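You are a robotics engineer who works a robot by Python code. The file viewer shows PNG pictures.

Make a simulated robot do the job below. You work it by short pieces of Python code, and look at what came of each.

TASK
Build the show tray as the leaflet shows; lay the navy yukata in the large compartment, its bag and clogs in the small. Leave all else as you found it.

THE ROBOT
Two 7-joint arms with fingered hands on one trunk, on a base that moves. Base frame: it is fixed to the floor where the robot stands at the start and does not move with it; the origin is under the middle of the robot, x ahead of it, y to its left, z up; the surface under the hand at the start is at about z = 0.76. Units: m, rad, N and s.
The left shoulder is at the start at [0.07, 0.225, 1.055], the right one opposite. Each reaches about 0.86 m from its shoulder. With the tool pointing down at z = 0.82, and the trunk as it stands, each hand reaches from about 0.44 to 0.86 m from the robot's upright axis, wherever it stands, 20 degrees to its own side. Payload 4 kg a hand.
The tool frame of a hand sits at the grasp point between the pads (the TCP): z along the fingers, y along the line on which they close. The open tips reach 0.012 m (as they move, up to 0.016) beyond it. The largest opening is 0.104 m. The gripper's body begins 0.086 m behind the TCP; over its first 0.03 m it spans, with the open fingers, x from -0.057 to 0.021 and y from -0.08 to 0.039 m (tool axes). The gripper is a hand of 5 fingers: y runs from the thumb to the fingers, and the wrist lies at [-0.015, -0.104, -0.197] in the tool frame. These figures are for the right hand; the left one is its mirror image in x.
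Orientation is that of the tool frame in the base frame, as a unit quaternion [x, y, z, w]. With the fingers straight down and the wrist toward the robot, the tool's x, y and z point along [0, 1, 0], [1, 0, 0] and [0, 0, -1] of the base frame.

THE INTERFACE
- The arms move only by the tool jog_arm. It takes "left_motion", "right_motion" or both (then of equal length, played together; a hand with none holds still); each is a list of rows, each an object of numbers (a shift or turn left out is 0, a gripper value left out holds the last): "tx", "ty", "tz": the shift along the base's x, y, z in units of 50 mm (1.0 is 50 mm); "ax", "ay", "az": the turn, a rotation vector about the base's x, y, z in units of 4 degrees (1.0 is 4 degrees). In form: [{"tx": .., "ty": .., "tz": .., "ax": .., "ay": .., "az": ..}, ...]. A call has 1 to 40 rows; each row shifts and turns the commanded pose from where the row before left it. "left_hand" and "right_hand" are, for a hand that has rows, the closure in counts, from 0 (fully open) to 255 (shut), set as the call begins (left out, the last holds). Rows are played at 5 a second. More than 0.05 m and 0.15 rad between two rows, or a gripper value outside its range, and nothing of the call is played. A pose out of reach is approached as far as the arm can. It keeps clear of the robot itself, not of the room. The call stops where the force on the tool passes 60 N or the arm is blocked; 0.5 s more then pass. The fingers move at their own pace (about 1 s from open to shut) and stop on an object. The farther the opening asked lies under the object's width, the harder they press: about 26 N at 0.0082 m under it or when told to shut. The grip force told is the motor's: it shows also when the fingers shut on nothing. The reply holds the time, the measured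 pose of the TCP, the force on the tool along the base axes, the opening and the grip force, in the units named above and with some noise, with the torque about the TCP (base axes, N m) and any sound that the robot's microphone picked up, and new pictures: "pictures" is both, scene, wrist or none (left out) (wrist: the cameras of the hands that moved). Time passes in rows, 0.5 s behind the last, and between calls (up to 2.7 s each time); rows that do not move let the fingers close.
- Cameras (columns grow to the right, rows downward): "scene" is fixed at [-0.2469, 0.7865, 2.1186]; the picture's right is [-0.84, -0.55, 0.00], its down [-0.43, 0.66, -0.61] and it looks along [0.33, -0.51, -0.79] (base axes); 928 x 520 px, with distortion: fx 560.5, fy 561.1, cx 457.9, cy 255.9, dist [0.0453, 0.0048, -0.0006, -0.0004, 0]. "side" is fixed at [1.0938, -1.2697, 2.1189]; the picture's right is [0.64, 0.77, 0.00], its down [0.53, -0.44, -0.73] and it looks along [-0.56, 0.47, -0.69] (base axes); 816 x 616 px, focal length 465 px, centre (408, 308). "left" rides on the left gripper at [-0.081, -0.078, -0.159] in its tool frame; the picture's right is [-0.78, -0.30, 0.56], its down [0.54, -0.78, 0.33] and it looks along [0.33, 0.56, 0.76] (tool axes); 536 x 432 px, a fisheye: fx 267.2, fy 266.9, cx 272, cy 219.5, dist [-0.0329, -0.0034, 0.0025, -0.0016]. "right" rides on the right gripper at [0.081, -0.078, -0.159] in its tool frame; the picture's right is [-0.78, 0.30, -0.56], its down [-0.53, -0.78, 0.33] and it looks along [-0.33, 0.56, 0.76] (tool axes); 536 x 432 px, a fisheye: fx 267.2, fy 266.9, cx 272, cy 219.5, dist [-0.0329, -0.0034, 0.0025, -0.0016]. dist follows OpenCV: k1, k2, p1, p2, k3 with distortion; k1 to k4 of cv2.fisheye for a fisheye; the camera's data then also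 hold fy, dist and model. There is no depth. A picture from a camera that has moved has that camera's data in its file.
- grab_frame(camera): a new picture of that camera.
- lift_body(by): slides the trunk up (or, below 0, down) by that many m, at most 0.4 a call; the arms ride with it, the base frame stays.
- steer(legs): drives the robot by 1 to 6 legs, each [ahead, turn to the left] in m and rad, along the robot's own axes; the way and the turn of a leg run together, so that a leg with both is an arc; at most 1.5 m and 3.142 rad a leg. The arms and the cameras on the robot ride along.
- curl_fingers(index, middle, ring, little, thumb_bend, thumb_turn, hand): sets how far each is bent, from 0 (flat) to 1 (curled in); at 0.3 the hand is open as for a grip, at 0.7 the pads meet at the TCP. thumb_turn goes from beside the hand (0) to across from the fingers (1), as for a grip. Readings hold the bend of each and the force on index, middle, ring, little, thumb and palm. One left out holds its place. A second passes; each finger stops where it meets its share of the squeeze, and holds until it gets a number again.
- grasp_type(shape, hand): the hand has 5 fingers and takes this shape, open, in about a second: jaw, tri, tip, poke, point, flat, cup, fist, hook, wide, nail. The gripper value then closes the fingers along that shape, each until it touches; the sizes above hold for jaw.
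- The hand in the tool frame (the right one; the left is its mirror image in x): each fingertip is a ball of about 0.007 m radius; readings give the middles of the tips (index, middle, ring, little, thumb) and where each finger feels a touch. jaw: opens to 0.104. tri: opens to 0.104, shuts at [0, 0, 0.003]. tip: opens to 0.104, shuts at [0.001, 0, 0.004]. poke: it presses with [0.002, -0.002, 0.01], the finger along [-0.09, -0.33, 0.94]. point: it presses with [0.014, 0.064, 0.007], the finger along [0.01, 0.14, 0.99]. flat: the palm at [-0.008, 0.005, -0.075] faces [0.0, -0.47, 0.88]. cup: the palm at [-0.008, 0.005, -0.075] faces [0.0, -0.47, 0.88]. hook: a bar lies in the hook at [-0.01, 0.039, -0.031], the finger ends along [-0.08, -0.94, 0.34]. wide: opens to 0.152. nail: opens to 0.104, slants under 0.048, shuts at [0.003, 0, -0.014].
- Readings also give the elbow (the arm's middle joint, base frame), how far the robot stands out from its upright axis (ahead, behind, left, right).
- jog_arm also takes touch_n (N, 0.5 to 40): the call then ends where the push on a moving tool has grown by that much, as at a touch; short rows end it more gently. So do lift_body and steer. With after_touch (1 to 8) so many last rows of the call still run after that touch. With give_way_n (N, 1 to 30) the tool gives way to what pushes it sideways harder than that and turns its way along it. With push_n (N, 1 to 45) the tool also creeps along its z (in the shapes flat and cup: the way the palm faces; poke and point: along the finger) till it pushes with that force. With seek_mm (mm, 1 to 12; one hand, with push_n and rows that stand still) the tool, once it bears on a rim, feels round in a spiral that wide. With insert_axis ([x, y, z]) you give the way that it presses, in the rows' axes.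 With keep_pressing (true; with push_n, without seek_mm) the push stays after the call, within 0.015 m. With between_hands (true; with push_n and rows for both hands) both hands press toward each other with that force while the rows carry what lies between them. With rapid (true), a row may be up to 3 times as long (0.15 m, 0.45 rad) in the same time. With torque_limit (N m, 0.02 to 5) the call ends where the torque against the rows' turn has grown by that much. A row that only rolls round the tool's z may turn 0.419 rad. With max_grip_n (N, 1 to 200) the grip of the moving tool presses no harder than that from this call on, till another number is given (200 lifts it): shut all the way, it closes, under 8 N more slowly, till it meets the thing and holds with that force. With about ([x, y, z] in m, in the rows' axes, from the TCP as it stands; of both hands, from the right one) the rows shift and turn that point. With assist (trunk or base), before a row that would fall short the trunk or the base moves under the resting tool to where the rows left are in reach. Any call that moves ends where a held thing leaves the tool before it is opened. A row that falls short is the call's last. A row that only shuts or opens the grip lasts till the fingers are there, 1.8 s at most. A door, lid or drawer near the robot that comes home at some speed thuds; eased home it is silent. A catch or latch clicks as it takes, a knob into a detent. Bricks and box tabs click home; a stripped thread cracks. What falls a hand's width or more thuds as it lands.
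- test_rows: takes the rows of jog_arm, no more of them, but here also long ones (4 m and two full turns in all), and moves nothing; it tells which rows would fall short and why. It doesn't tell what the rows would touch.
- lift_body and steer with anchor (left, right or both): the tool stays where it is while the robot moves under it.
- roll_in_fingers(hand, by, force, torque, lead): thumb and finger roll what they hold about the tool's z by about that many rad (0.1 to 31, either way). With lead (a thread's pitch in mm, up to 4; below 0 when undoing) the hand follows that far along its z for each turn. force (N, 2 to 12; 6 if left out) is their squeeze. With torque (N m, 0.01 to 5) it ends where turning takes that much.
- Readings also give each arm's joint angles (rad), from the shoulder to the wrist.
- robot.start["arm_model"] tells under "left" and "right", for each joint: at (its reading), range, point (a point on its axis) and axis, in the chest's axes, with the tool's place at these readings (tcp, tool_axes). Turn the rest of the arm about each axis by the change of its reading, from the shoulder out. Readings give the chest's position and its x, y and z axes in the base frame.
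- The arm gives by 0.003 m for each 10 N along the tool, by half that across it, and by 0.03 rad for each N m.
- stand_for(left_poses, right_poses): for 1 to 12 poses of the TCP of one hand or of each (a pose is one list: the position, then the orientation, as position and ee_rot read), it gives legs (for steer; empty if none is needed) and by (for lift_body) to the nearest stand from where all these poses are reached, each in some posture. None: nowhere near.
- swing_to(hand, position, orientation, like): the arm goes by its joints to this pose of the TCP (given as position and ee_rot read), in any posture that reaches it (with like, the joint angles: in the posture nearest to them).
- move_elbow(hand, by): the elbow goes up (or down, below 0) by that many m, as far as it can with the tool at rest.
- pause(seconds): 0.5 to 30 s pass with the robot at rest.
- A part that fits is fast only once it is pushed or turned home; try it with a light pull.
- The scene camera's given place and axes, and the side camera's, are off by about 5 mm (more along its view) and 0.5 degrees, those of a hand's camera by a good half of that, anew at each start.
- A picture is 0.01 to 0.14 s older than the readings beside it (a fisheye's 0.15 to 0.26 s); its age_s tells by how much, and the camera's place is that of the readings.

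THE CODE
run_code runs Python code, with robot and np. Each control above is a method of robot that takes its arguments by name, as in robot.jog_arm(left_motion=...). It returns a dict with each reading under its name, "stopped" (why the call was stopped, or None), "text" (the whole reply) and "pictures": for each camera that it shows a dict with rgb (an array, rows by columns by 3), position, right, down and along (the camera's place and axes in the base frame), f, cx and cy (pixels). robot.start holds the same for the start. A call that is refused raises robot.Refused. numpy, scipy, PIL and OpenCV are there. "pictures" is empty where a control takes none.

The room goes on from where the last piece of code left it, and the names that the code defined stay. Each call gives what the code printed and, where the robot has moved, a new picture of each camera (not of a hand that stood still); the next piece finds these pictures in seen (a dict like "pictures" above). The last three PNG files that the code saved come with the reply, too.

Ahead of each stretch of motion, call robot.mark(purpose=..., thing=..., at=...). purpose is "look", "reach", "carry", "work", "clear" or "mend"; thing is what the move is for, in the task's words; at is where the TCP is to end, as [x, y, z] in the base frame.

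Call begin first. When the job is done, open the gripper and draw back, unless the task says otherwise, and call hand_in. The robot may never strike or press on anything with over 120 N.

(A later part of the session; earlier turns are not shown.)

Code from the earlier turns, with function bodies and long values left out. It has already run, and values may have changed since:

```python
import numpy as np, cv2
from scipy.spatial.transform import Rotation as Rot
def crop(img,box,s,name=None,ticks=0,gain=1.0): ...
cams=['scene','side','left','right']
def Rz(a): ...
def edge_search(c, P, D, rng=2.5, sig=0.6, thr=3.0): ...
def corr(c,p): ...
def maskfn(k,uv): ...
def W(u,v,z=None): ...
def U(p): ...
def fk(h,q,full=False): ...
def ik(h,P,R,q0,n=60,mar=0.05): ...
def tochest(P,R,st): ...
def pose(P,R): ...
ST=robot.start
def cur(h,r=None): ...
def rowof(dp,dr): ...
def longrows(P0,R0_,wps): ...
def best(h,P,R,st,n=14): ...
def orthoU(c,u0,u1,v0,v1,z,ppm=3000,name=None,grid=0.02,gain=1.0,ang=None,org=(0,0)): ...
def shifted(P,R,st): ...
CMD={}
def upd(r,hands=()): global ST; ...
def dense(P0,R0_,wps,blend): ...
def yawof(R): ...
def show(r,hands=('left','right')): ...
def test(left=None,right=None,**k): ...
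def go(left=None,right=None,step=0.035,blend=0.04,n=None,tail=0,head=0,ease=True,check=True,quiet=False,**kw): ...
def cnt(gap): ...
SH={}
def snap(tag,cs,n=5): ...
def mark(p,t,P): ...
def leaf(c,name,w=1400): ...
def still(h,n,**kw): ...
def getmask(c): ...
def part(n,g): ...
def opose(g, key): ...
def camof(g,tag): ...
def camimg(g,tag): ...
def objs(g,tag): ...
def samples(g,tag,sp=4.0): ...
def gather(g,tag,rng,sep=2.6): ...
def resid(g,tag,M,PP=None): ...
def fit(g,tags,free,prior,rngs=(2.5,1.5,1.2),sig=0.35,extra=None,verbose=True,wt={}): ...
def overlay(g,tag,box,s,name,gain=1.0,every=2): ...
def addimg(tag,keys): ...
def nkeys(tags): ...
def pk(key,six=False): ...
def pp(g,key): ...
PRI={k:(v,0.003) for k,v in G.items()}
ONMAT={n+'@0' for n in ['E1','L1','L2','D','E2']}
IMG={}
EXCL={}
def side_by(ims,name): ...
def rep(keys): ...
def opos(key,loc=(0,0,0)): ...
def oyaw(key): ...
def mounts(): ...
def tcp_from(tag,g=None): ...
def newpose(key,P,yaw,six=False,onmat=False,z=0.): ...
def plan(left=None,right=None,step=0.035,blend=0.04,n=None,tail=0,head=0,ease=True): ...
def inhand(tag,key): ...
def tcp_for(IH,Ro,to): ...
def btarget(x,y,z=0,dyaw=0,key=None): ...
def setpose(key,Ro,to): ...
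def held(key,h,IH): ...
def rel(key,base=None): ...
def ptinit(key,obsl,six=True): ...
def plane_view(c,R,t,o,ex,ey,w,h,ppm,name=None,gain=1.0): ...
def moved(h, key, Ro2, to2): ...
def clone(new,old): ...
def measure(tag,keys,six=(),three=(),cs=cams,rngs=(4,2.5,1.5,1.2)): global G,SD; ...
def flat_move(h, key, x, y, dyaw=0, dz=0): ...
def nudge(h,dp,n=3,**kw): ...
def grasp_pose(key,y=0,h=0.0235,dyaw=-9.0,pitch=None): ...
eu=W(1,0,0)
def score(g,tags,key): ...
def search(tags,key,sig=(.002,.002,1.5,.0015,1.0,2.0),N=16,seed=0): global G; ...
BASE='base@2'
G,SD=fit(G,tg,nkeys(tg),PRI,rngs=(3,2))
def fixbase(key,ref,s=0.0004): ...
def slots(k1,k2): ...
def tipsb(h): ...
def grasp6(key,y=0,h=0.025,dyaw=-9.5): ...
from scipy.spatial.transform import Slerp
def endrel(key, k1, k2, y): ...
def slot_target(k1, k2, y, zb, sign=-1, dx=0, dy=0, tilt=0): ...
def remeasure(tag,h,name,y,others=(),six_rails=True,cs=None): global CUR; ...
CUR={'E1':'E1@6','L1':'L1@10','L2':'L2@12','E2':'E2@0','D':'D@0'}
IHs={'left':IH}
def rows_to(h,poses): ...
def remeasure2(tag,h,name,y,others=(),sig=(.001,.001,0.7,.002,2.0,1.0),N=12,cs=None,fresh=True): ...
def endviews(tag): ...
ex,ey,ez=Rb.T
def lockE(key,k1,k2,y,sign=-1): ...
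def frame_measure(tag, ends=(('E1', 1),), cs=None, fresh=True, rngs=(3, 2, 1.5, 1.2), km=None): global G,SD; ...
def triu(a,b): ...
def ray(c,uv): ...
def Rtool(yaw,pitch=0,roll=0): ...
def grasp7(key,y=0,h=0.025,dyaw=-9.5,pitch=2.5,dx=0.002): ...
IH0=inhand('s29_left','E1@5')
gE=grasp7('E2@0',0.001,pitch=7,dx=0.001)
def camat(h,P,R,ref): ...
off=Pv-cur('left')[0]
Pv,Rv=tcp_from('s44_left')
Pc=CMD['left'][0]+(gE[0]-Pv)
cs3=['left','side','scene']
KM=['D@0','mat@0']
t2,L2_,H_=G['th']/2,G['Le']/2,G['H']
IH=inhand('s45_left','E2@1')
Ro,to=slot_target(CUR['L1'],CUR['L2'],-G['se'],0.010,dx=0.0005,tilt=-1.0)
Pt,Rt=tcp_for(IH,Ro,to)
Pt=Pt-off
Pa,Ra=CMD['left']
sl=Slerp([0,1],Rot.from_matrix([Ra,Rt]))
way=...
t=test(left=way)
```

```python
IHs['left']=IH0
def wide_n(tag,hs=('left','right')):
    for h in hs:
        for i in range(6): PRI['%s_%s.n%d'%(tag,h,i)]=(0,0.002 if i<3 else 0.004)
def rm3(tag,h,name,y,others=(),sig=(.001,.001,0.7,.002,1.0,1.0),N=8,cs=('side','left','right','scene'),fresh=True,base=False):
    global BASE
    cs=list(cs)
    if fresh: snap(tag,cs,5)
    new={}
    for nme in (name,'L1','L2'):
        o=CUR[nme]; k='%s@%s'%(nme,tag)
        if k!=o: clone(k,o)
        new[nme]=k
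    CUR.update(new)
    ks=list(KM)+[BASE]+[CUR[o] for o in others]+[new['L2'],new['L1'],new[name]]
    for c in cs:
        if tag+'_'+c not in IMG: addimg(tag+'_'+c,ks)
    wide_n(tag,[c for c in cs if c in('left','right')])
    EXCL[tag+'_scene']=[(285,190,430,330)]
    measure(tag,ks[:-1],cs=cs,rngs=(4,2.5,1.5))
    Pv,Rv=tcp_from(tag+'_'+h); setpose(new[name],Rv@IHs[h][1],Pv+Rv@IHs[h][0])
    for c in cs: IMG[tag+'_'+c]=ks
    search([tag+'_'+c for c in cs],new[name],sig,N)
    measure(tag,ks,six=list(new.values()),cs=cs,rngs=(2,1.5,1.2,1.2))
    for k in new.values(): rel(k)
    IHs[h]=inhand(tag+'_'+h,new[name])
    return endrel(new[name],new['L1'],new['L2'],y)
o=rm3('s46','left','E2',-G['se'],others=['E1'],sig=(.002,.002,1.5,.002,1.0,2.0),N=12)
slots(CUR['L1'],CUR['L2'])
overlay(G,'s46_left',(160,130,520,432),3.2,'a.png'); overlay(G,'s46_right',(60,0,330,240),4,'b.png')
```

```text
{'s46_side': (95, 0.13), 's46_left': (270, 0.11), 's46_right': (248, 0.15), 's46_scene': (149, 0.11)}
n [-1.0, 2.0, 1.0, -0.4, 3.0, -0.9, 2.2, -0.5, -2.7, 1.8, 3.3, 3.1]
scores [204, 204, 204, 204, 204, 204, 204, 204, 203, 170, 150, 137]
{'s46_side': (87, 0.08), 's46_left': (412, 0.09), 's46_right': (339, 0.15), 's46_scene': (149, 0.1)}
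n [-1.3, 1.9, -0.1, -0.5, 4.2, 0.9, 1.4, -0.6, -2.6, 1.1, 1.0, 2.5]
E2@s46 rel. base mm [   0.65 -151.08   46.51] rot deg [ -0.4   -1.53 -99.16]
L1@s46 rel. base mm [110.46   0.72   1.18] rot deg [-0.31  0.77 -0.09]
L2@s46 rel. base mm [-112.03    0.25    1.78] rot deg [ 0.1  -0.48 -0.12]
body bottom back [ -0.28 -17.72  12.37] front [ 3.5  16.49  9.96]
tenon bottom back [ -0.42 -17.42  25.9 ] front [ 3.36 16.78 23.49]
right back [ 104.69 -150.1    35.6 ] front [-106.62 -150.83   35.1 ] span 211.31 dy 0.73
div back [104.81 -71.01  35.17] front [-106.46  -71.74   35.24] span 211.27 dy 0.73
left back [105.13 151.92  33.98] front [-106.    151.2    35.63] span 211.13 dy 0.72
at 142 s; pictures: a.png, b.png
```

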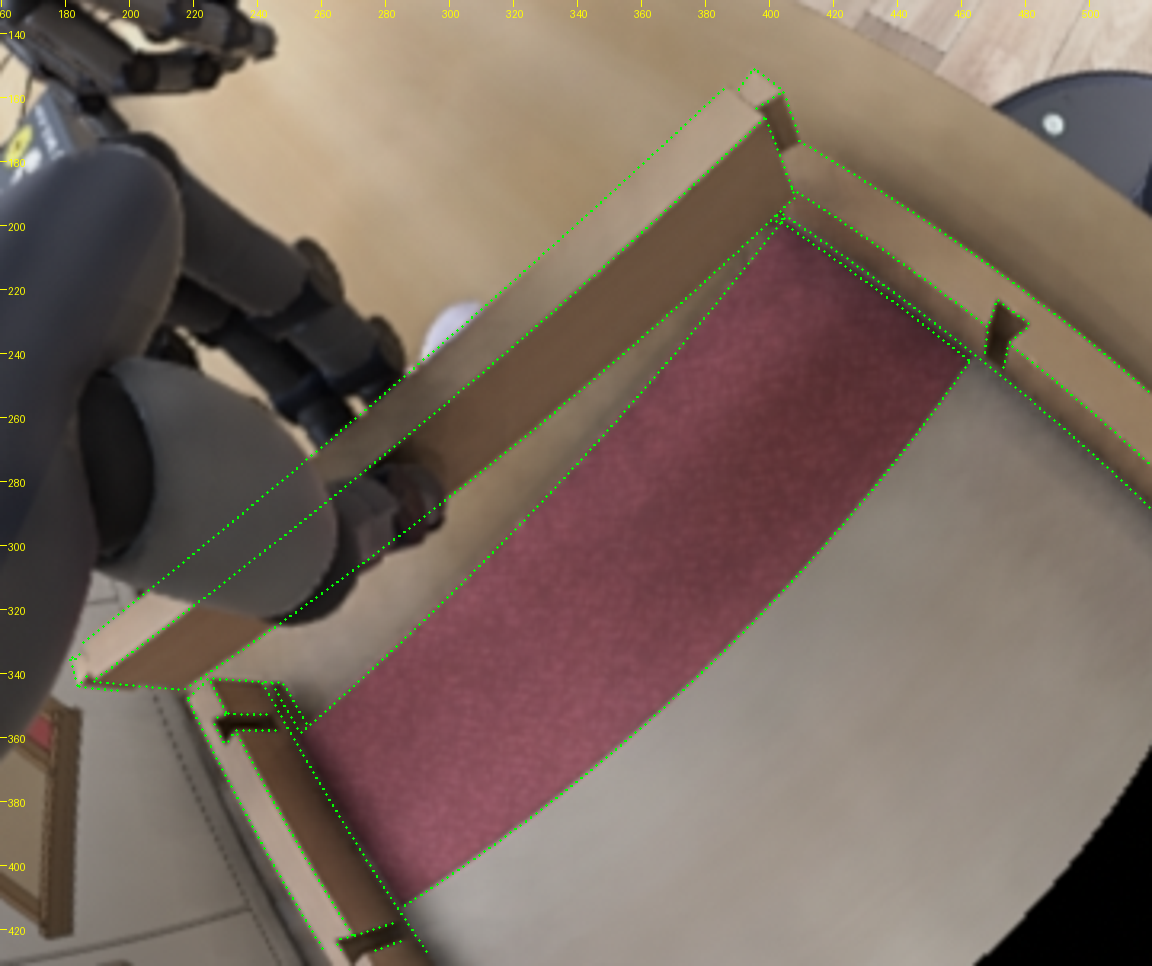

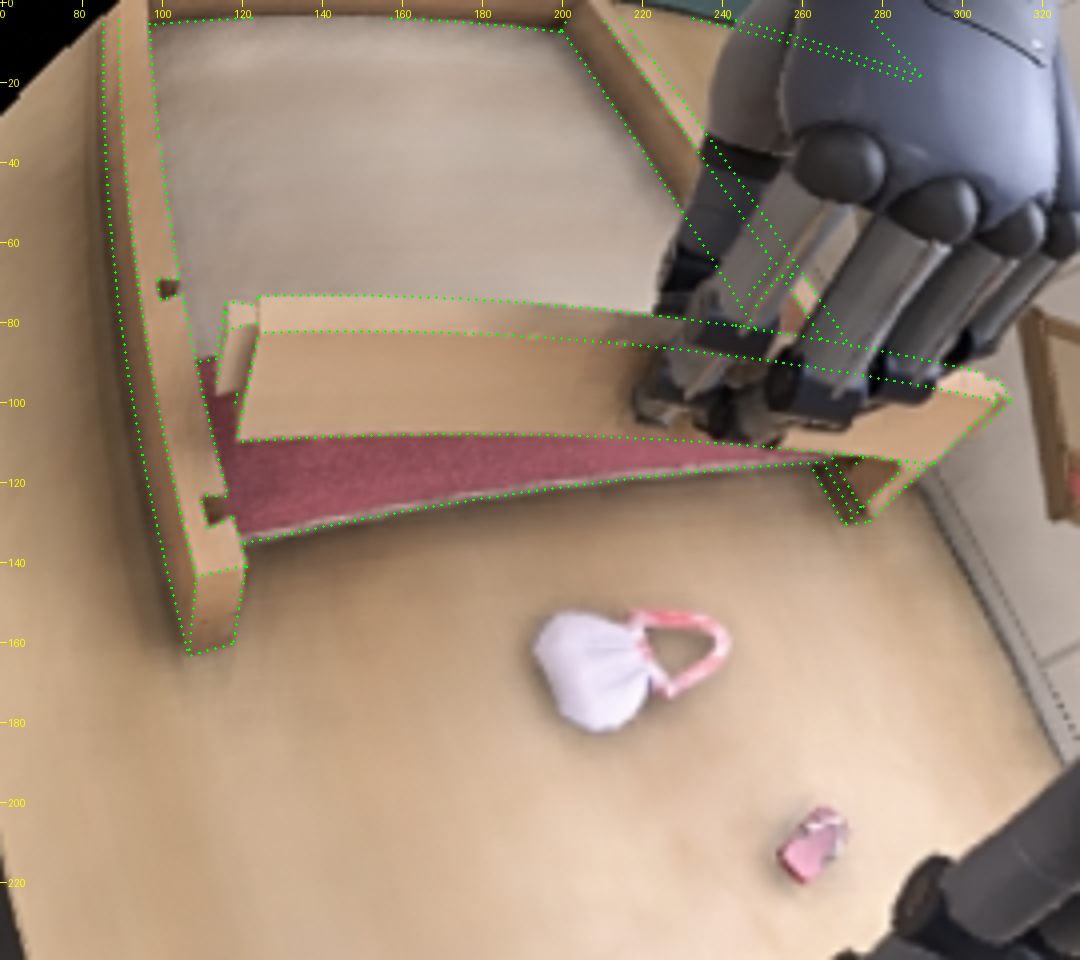

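```python
Ro,to=slot_target(CUR['L1'],CUR['L2'],-G['se'],0.0005,dx=0.0012,dy=0,tilt=-1.6)
P,R=moved('left',CUR['E2'],Ro,to)
print((P-CMD['left'][0])*1000,np.degrees(Rot.from_matrix(R@CMD['left'][1].T).as_rotvec()))
Pa,Ra=CMD['left']; sl=Slerp([0,1],Rot.from_matrix([Ra,R]))
ps=[(Pa+(P-Pa)*f*np.array([1,1,0])+(P-Pa)*g*ez,sl(f).as_matrix()) for f,g in((0.25,0.1),(0.6,0.25),(0.9,0.45),(1,0.7),(1,1))]; ps+=[ps[-1]]*2
mark('carry','end rail',P)
r=robot.jog_arm(left_motion=rows_to('left',ps)); CMD['left']=ps[-1]; upd(r); show(r,['left'])
o=rm3('s47','left','E2',-G['se'],others=['E1'],sig=(.0005,.0005,0.5,.001,0.7,0.7),N=6)
def endviews2(tag):
    side_by([overlay(G,tag+'_left',(380,140,445,230),10,None,1.4,2),overlay(G,tag+'_left',(170,310,260,380),10,None,1.4,2)],'a.png')
    side_by([overlay(G,tag+'_right',(90,85,160,170),10,None,1.0,2),overlay(G,tag+'_right',(250,75,325,140),10,None,1.0,2)],'c.png')
endviews2('s47')
```

```text
[ -0.3907  -0.0246 -10.7239] [ 1.2378 -0.6524  9.382 ]
  > left joints allow a turn about the tool's z of: [3.316, -1.92]
left uvz [ 0.5959 -0.1458  0.8168] yaw -88.13 err mm [ 1.3 -0.1 -0.6] rot [ 0.25  0.07 -0.07] F [ 0.  -0.5 -0.7] M [-0.01 -0.01  0.01] gap 0.0021 grip 25.7 [15.2, 5.2, 6.6, 0.0, 26.9, 0.0] elbow [0.54 0.26 0.93]
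t 143.3 base [0.2336, -0.0004, -0.001] chest z 1.1731
{'s47_side': (94, 0.13), 's47_left': (291, 0.08), 's47_right': (253, 0.18), 's47_scene': (149, 0.11)}
n [-1.7, 0.8, -1.3, 0.1, 3.9, 2.2, 0.4, -0.7, -2.2, 1.0, -1.8, 2.5]
scores [190, 189, 189, 189, 189, 188]
{'s47_side': (78, 0.08), 's47_left': (392, 0.1), 's47_right': (324, 0.19), 's47_scene': (149, 0.1)}
n [-1.5, 0.7, -0.9, 1.6, 5.4, 2.1, 0.6, 0.3, -1.7, -1.4, -1.8, 3.3]
E2@s47 rel. base mm [   0.35 -151.43   34.51] rot deg [  1.4   -1.34 -89.9 ]
L1@s47 rel. base mm [110.48   0.78   1.02] rot deg [-0.22  0.92  0.06]
L2@s47 rel. base mm [-111.99   -0.11    1.03] rot deg [ 0.17 -0.64 -0.03]
body bottom back [ 0.22 -1.15  2.48] front [ 1.73 -0.38 -2.88]
tenon bottom back [-0.19 -1.16 16.01] front [ 1.32 -0.39 10.64]
at 143 s; pictures: scene, left, side, a.png, c.png
```

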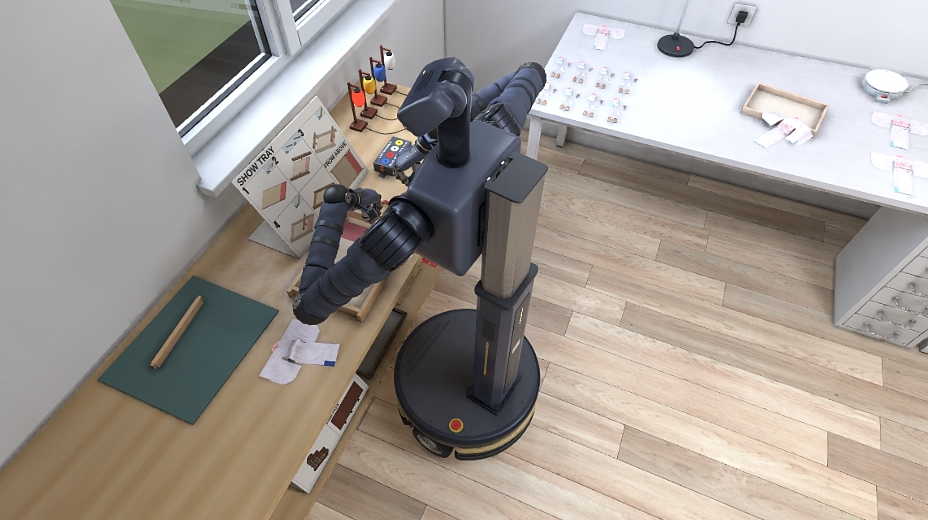

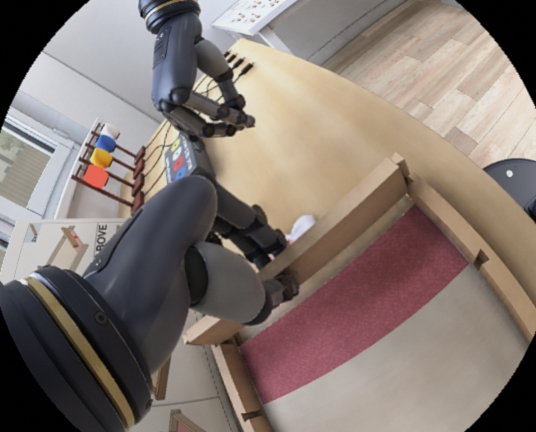

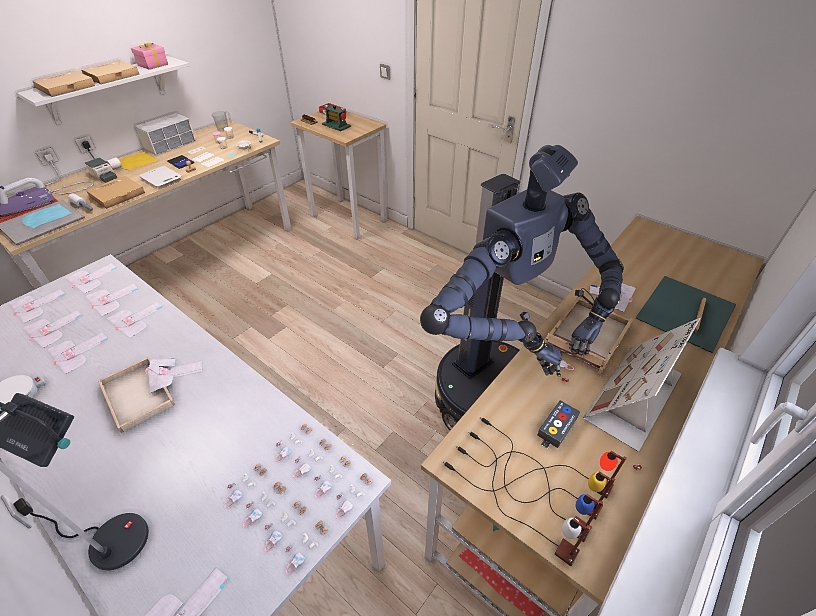

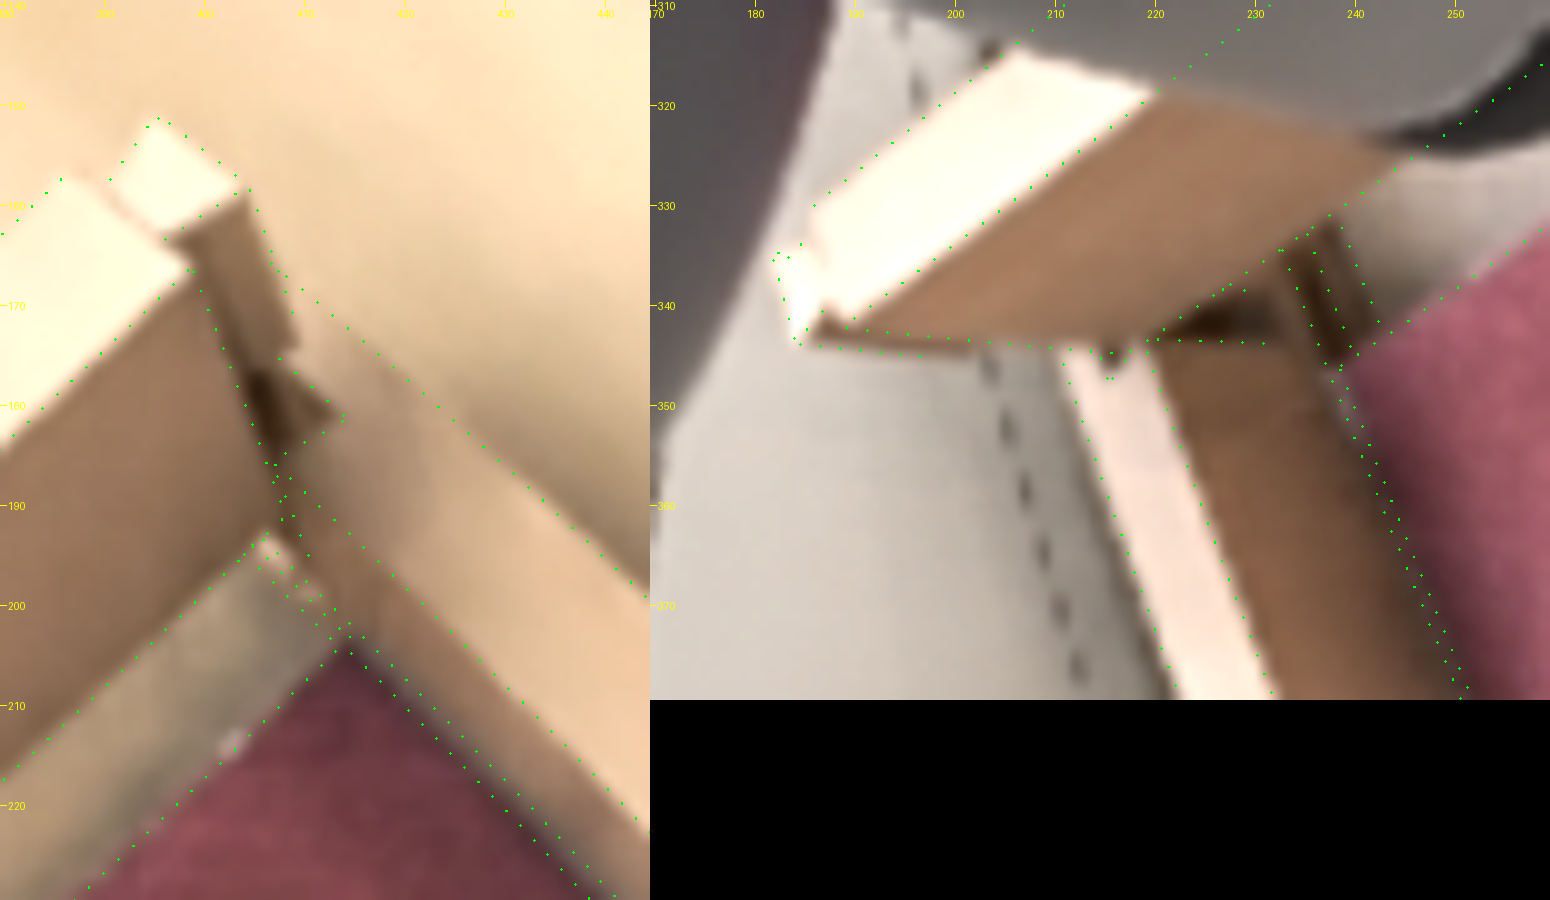

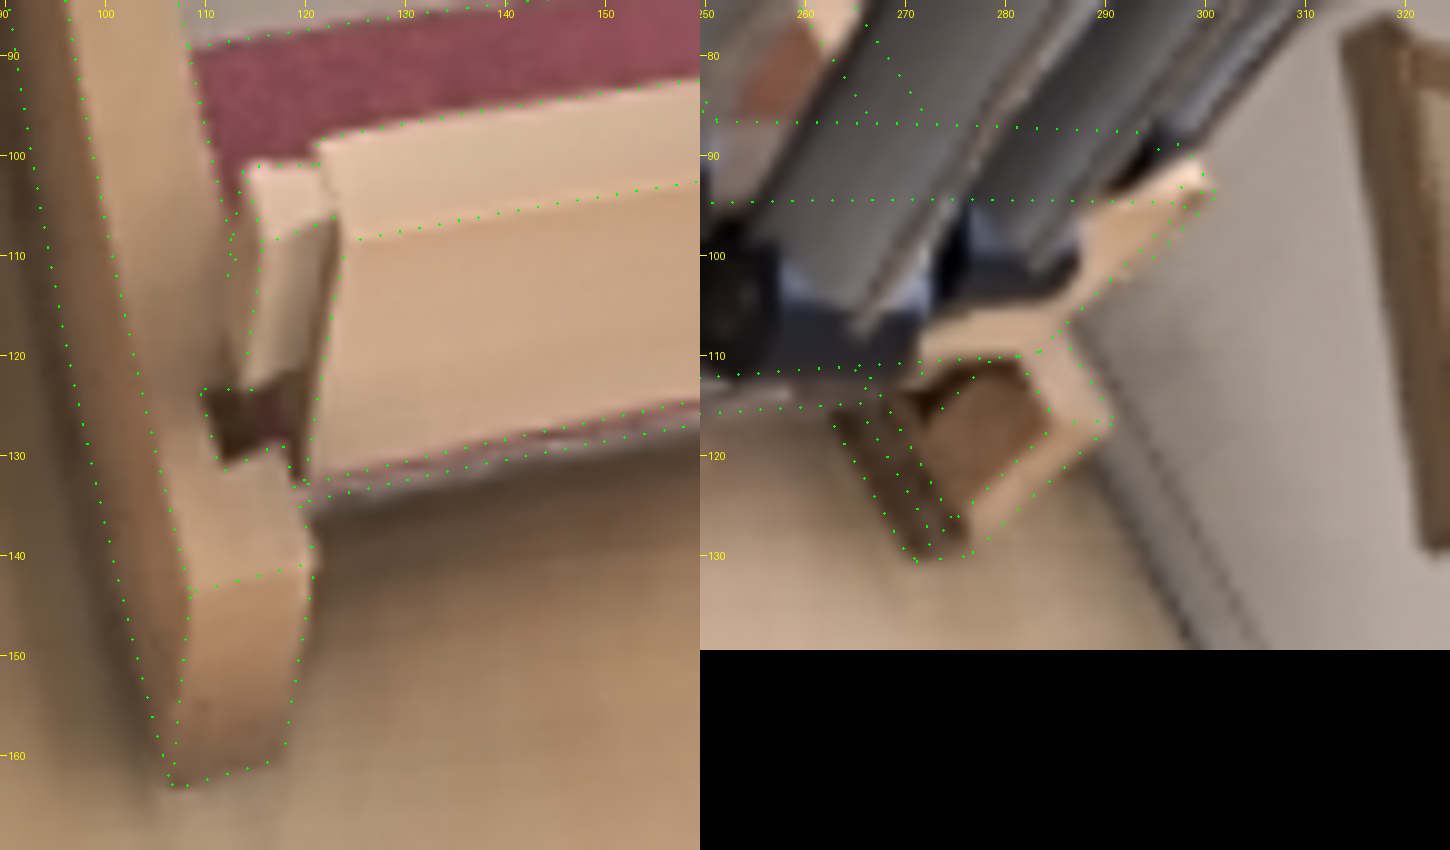

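```python
Ro,to=slot_target(CUR['L1'],CUR['L2'],-G['se'],-(G['H']-0.02)+0.0018,dx=-0.0002,dy=0.0003,tilt=-0.1)
P,R=moved('left',CUR['E2'],Ro,to)
print((P-CMD['left'][0])*1000,np.degrees(Rot.from_matrix(R@CMD['left'][1].T).as_rotvec()))
Pa,Ra=CMD['left']; sl=Slerp([0,1],Rot.from_matrix([Ra,R]))
P1=Pa-ex*0.0014+ey*0.0005
ps=[(P1,Ra),(P1-ez*0.0015,Ra),(P1-ez*0.004,Ra),((P1+P)/2-ez*0.002,sl(0.6).as_matrix()),(P,R)]; ps+=[ps[-1]]*2
mark('work','end rail',P)
r=robot.jog_arm(left_motion=rows_to('left',ps)); CMD['left']=ps[-1]; upd(r); show(r,['left'])
o=rm3('s48','left','E2',-G['se'],others=['E1'],sig=(.0005,.0005,0.5,.001,1.5,0.7),N=8)
endviews2('s48')
```

```text
[ -0.6986   0.9549 -11.5133] [-0.3841  1.5985  0.2071]
  > left joints allow a turn about the tool's z of: [3.142, -1.92]
left uvz [ 0.5954 -0.1439  0.8056] yaw -87.51 err mm [ 1.3  0.6 -0.3] rot [ 0.24 -0.03  0.24] F [ 0.8 -0.  -1.1] M [-0.   -0.02  0.  ] gap 0.0021 grip 26.4 [15.2, 4.7, 7.2, 0.0, 27.2, 0.0] elbow [0.54 0.26 0.92]
t 144.8 base [0.2336, -0.0004, -0.001] chest z 1.1731
{'s48_side': (92, 0.12), 's48_left': (299, 0.07), 's48_right': (227, 0.23), 's48_scene': (149, 0.11)}
n [-1.5, 0.8, -1.7, 2.6, 4.3, 1.7, 1.2, 0.3, -1.5, -1.8, 0.1, 3.3]
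scores [188, 188, 187, 187, 187, 187, 187, 187]
{'s48_side': (80, 0.1), 's48_left': (439, 0.09), 's48_right': (286, 0.15), 's48_scene': (149, 0.07)}
n [-1.7, 1.8, -1.8, -0.9, 4.9, 2.4, 1.4, 0.9, -1.2, -1.3, 1.8, -0.0]
E2@s48 rel. base mm [  -0.21 -149.42   22.23] rot deg [  0.16  -0.33 -89.54]
L1@s48 rel. base mm [110.51   0.81   1.05] rot deg [0.13 1.18 0.36]
L2@s48 rel. base mm [-111.43    0.16    0.68] rot deg [ 0.28 -0.57 -0.22]
body bottom back [ -1.24   1.74 -11.53] front [  1.02   0.76 -11.87]
tenon bottom back [-1.31  1.77  2.  ] front [0.94 0.79 1.66]
at 145 s; pictures: scene, left, side, a.png, c.png
```

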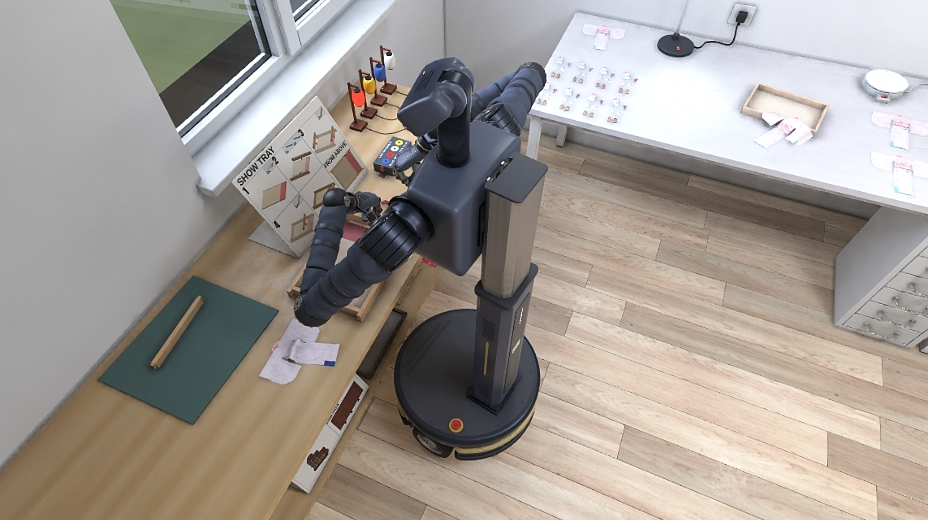

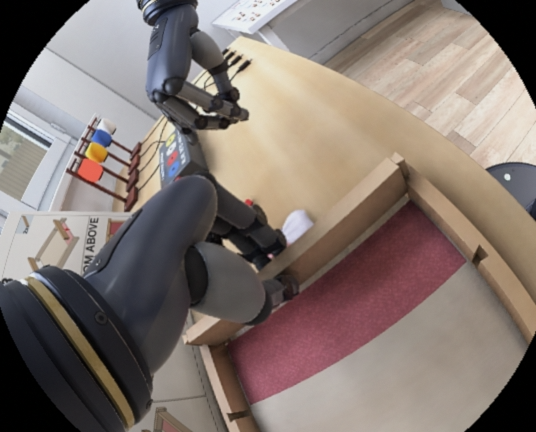

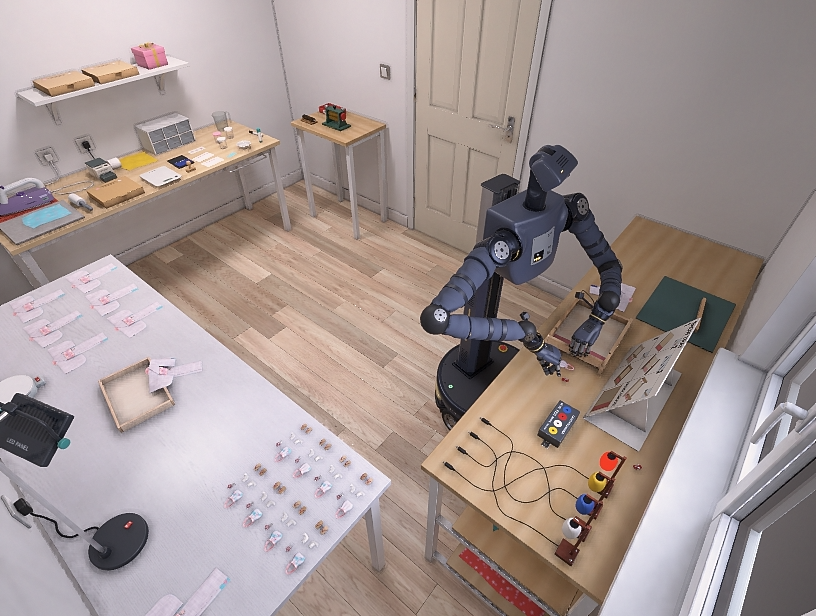

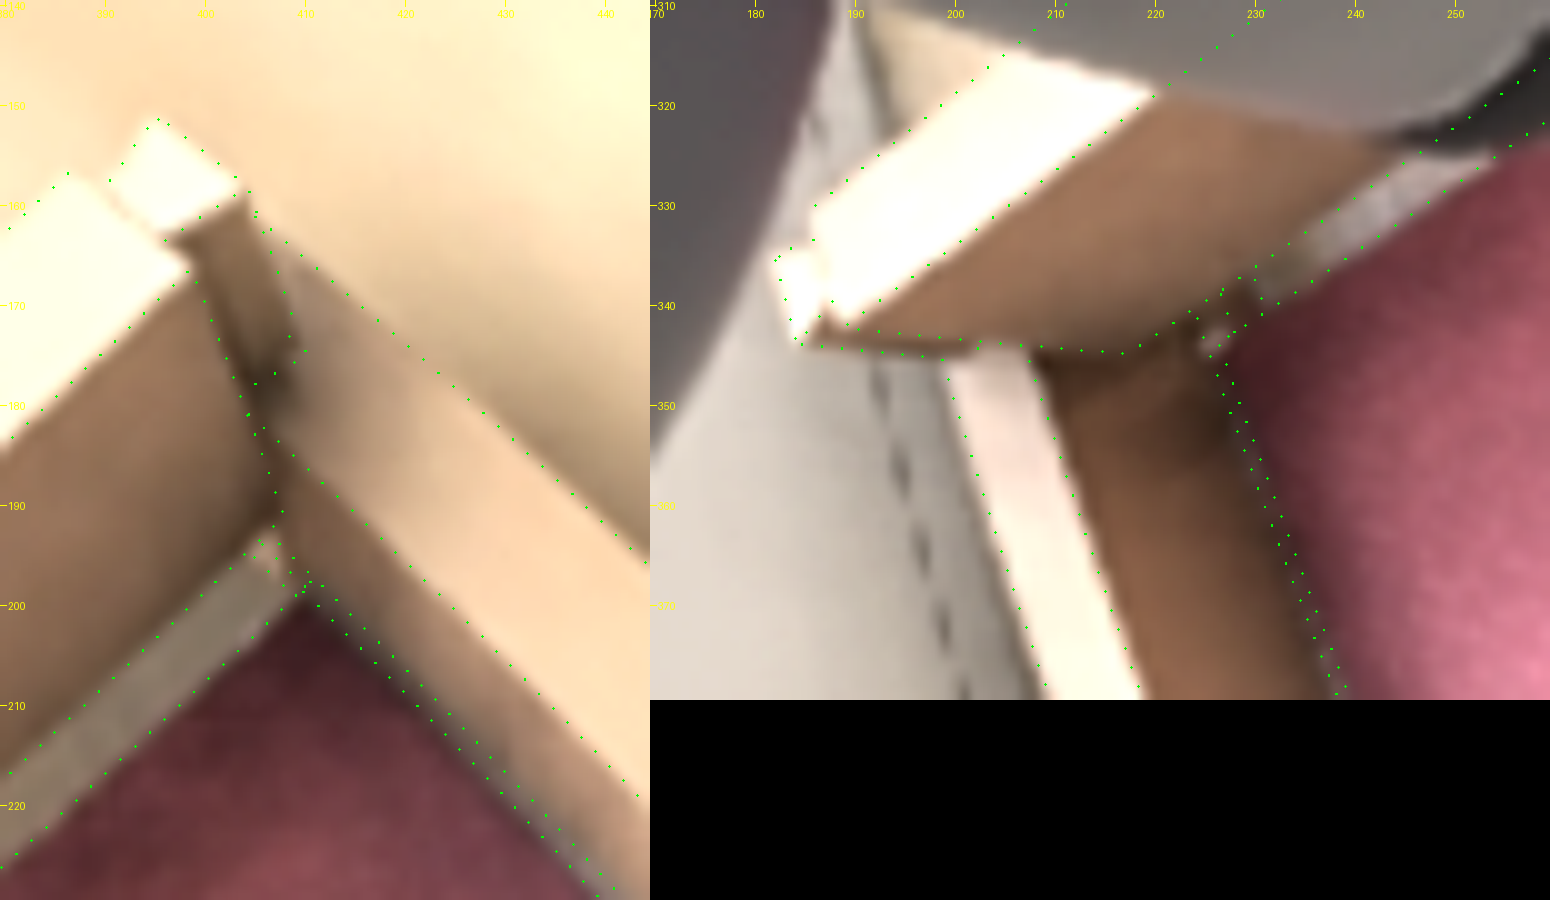

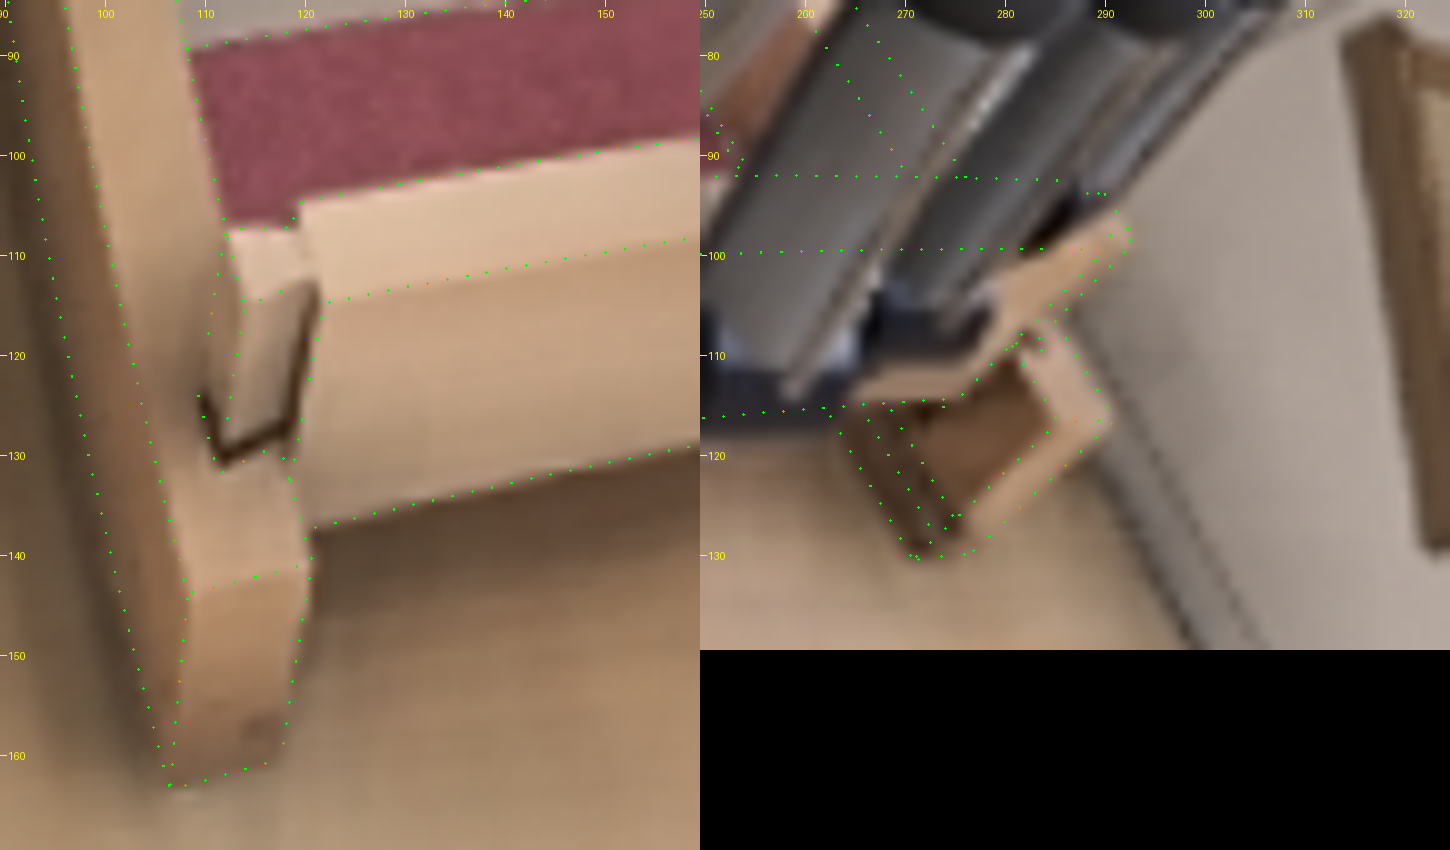

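```python
Pa,Ra=CMD['left']; R=Rz(np.radians(-0.3))@Ra
P=Pa-ey*0.0003
ps=[(P-ez*0.001,R),(P-ez*0.0032,R)]+[(P-ez*(0.0032+0.00015*i)-ey*0.00028*i,R) for i in range(1,9)]
ps+=[ps[-1]]*2
r=robot.jog_arm(left_motion=rows_to('left',ps)); CMD['left']=ps[-1]; upd(r); show(r,['left']); print(r.get('left_mean force'))
o=rm3('s49','left','E2',-G['se'],others=['E1'],sig=(.0005,.0005,0.5,.001,1.5,0.7),N=8)
endviews2('s49')
```

```text
> left joints allow a turn about the tool's z of: [3.142, -1.92]
left uvz [ 0.5952 -0.1451  0.8018] yaw -87.97 err mm [1.  2.  0.3] rot [0.26 0.07 0.07] F [-0.1 -0.6 -0.4] M [ 0.02 -0.   -0.02] gap 0.0021 grip 25.8 [14.9, 4.1, 6.3, 0.1, 25.5, 0.0] elbow [0.53 0.25 0.92]
t 147.3 base [0.2336, -0.0004, -0.001] chest z 1.1731
[0.06, 0.27, -0.06]
{'s49_side': (91, 0.13), 's49_left': (275, 0.1), 's49_right': (209, 0.15), 's49_scene': (149, 0.11)}
n [-0.5, 0.2, 1.2, -0.1, 5.7, 1.5, -0.0, 1.0, -1.2, -2.2, -0.9, -0.5]
scores [188, 188, 188, 187, 187, 187, 187, 187]
{'s49_side': (87, 0.09), 's49_left': (377, 0.09), 's49_right': (283, 0.14), 's49_scene': (149, 0.1)}
n [-0.6, -0.1, 1.1, -0.2, 4.0, 1.6, 0.5, 1.2, -1.8, -1.2, 1.4, -0.6]
E2@s49 rel. base mm [  -0.11 -151.28   17.78] rot deg [  0.49  -0.87 -90.06]
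L1@s49 rel. base mm [110.43   0.6    0.67] rot deg [0.02 1.3  0.27]
L2@s49 rel. base mm [-112.33    0.38    0.78] rot deg [ 0.38  0.21 -0.2 ]
body bottom back [ -0.91  -0.94 -14.9 ] front [  1.51  -0.29 -17.11]
tenon bottom back [-1.11 -0.88 -1.36] front [ 1.31 -0.24 -3.58]
at 147 s; pictures: scene, left, side, a.png, c.png
```

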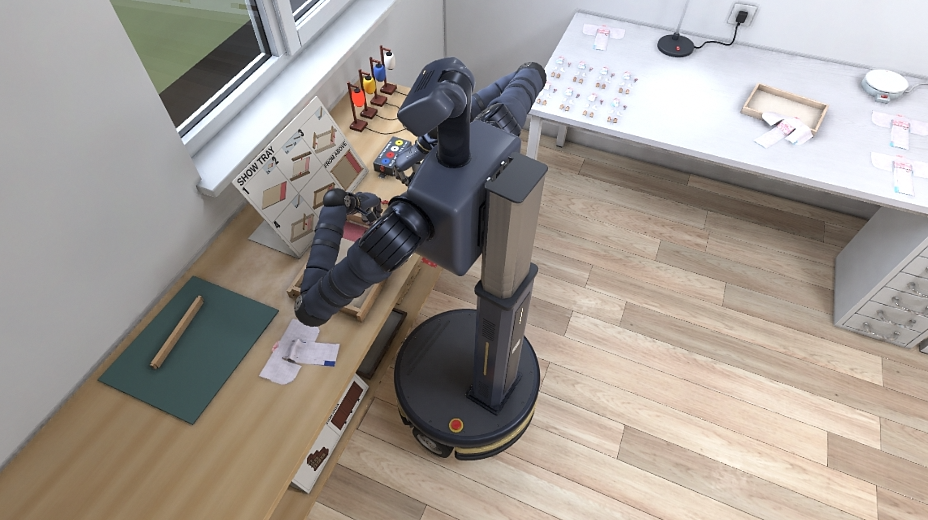

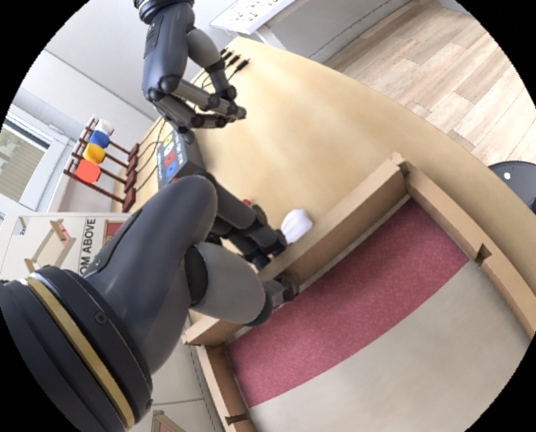

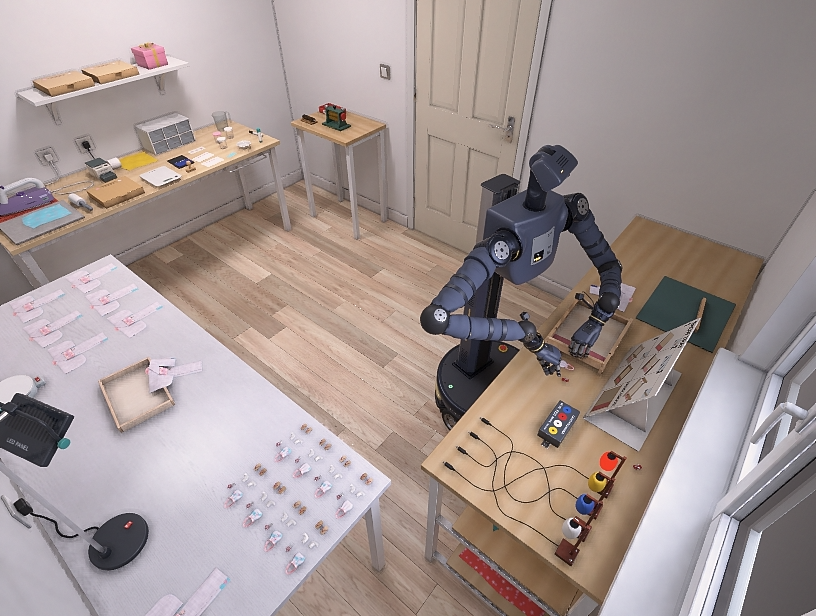

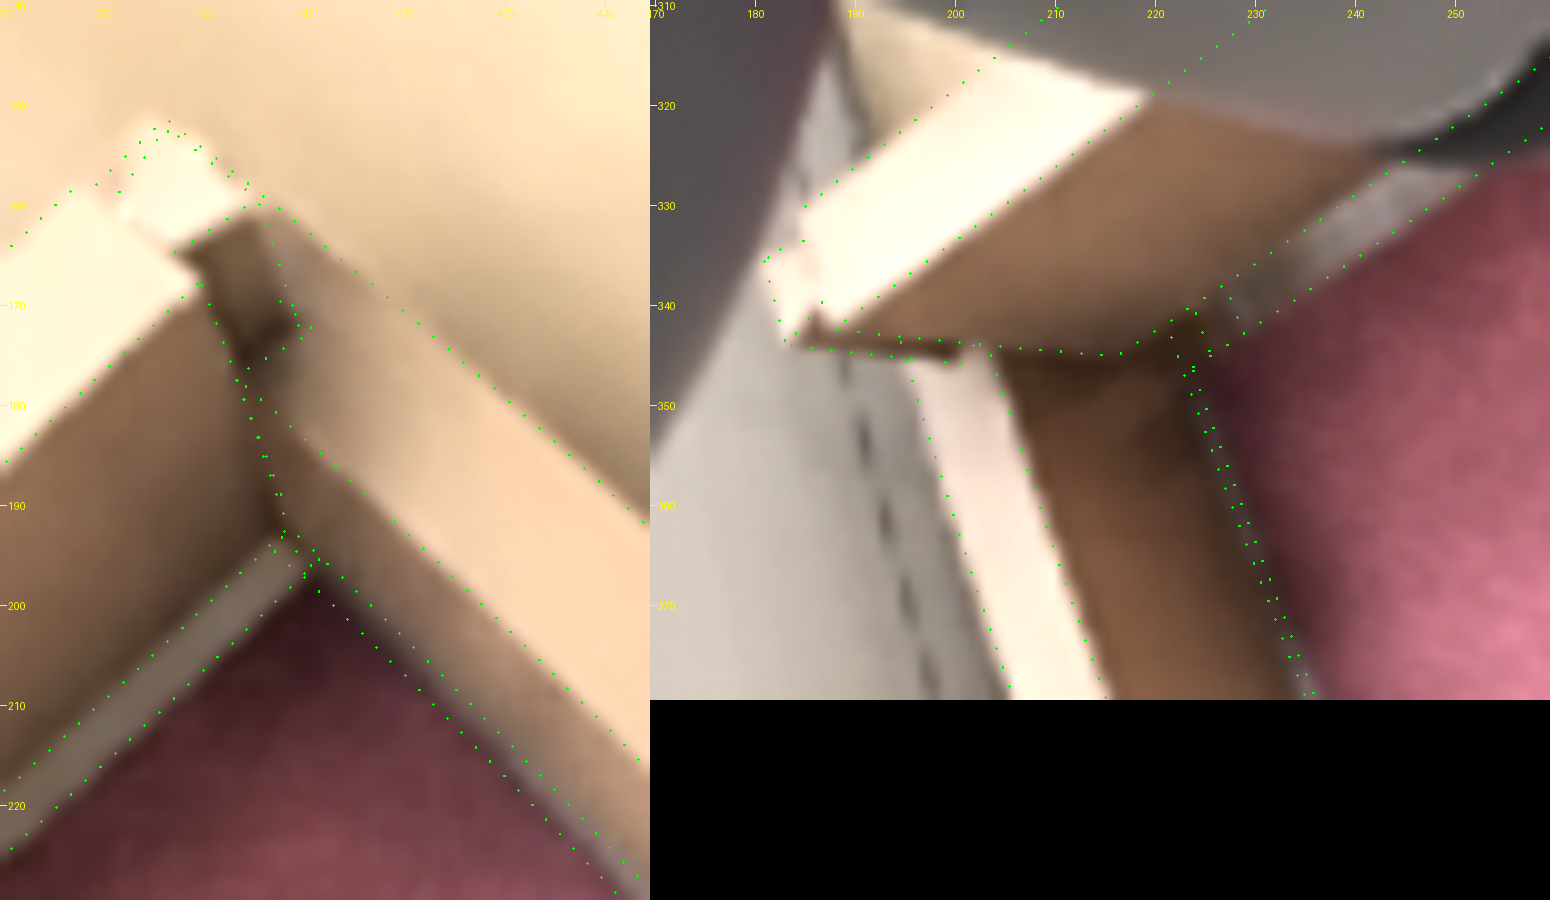

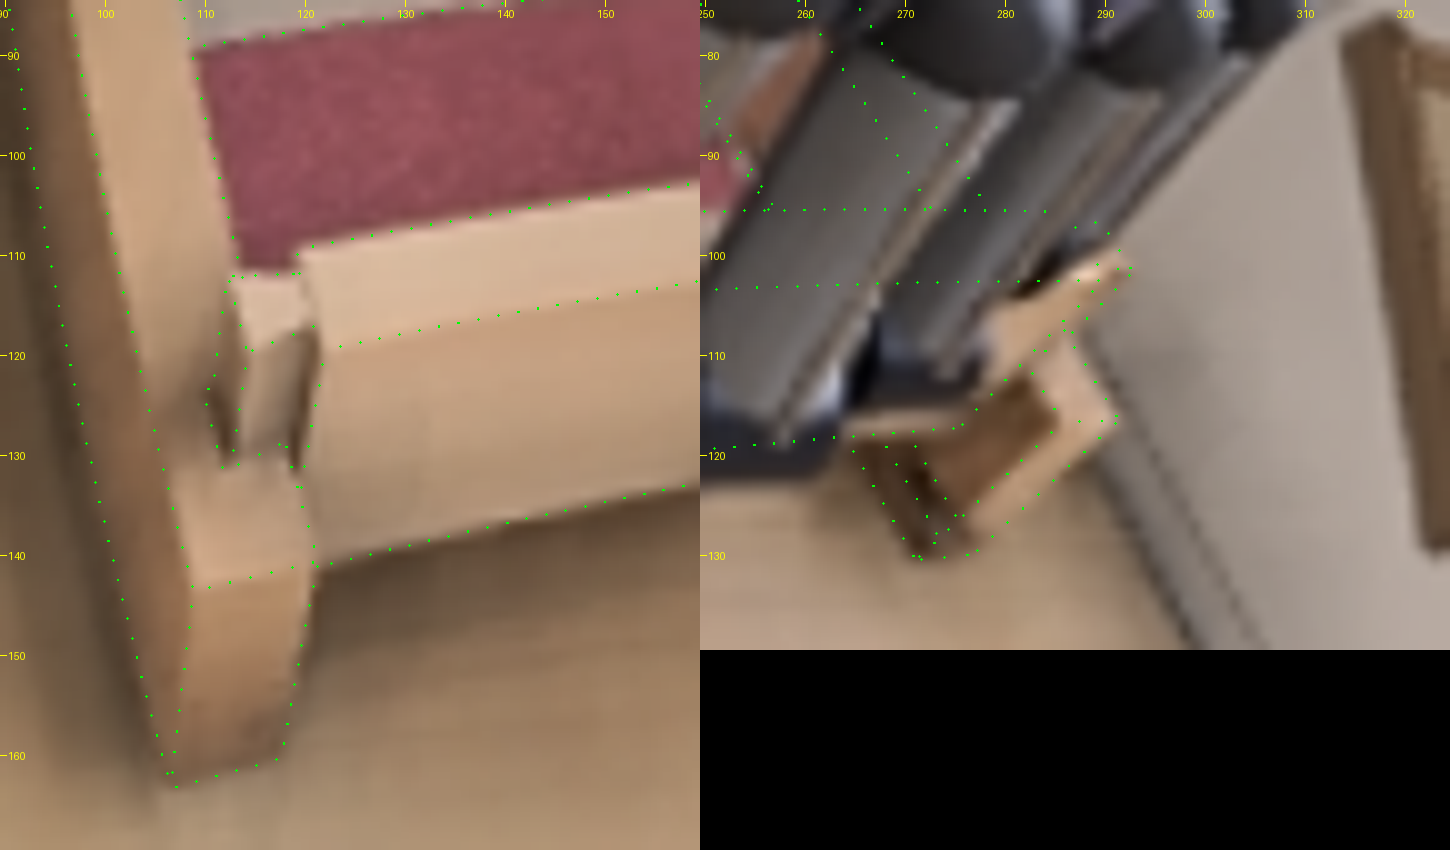

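```python
Pa,Ra=CMD['left']; R=Rot.from_rotvec(ey*np.radians(0.5)).as_matrix()@Ra
ps=[(Pa-ez*z-ey*0.0015*np.clip((z-0.002)/0.003,0,1),R) for z in [0.001,0.002,0.0035,0.005,0.006,0.008,0.010,0.012,0.014,0.016,0.018,0.020,0.022,0.024,0.026]]
mark('work','end rail',Pa-ez*0.0175)
r=robot.jog_arm(left_motion=rows_to('left',ps),touch_n=8); upd(r); CMD['left']=ps[-1]; show(r,['left'])
if r['stopped']: CMD['left']=(np.r_[ps[-1][0][:2],cur('left')[0][2]],R)
snap('s50',cams,5)
side_by([crop(SH['s50_left'],(380,140,445,230),10,None,10,1.2),crop(SH['s50_left'],(170,310,260,380),10,None,10,1.2)],'a.png')
side_by([crop(SH['s50_right'],(90,85,160,170),10,None,10,1.0),crop(SH['s50_right'],(250,75,325,140),10,None,10,1.0)],'c.png')
```

```text
STOPPED: stopped in row 13 (left hand): the force on the tool changed by as much as was asked; the commanded pose now lies on the row's line, as far along as the tool got
  > left joints allow a turn about the tool's z of: [3.142, -1.92]
  > stopped in row 13 (left hand): the force on the tool changed by as much as was asked; the commanded pose now lies on the row's line, as far along as the tool got
left uvz [ 0.5955 -0.1493  0.7866] yaw -87.96 err mm [ 1.4 -0.6 11.1] rot [ 0.1  -0.06  0.06] F [0.2 0.7 2.2] M [ 0.02 -0.04  0.04] gap 0.002 grip 26.5 [15.3, 3.5, 6.0, 0.0, 25.5, 0.1] elbow [0.53 0.25 0.91]
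t 150.5 base [0.2336, -0.0004, -0.001] chest z 1.173
at 150 s; pictures: scene, left, side, a.png, c.png
```

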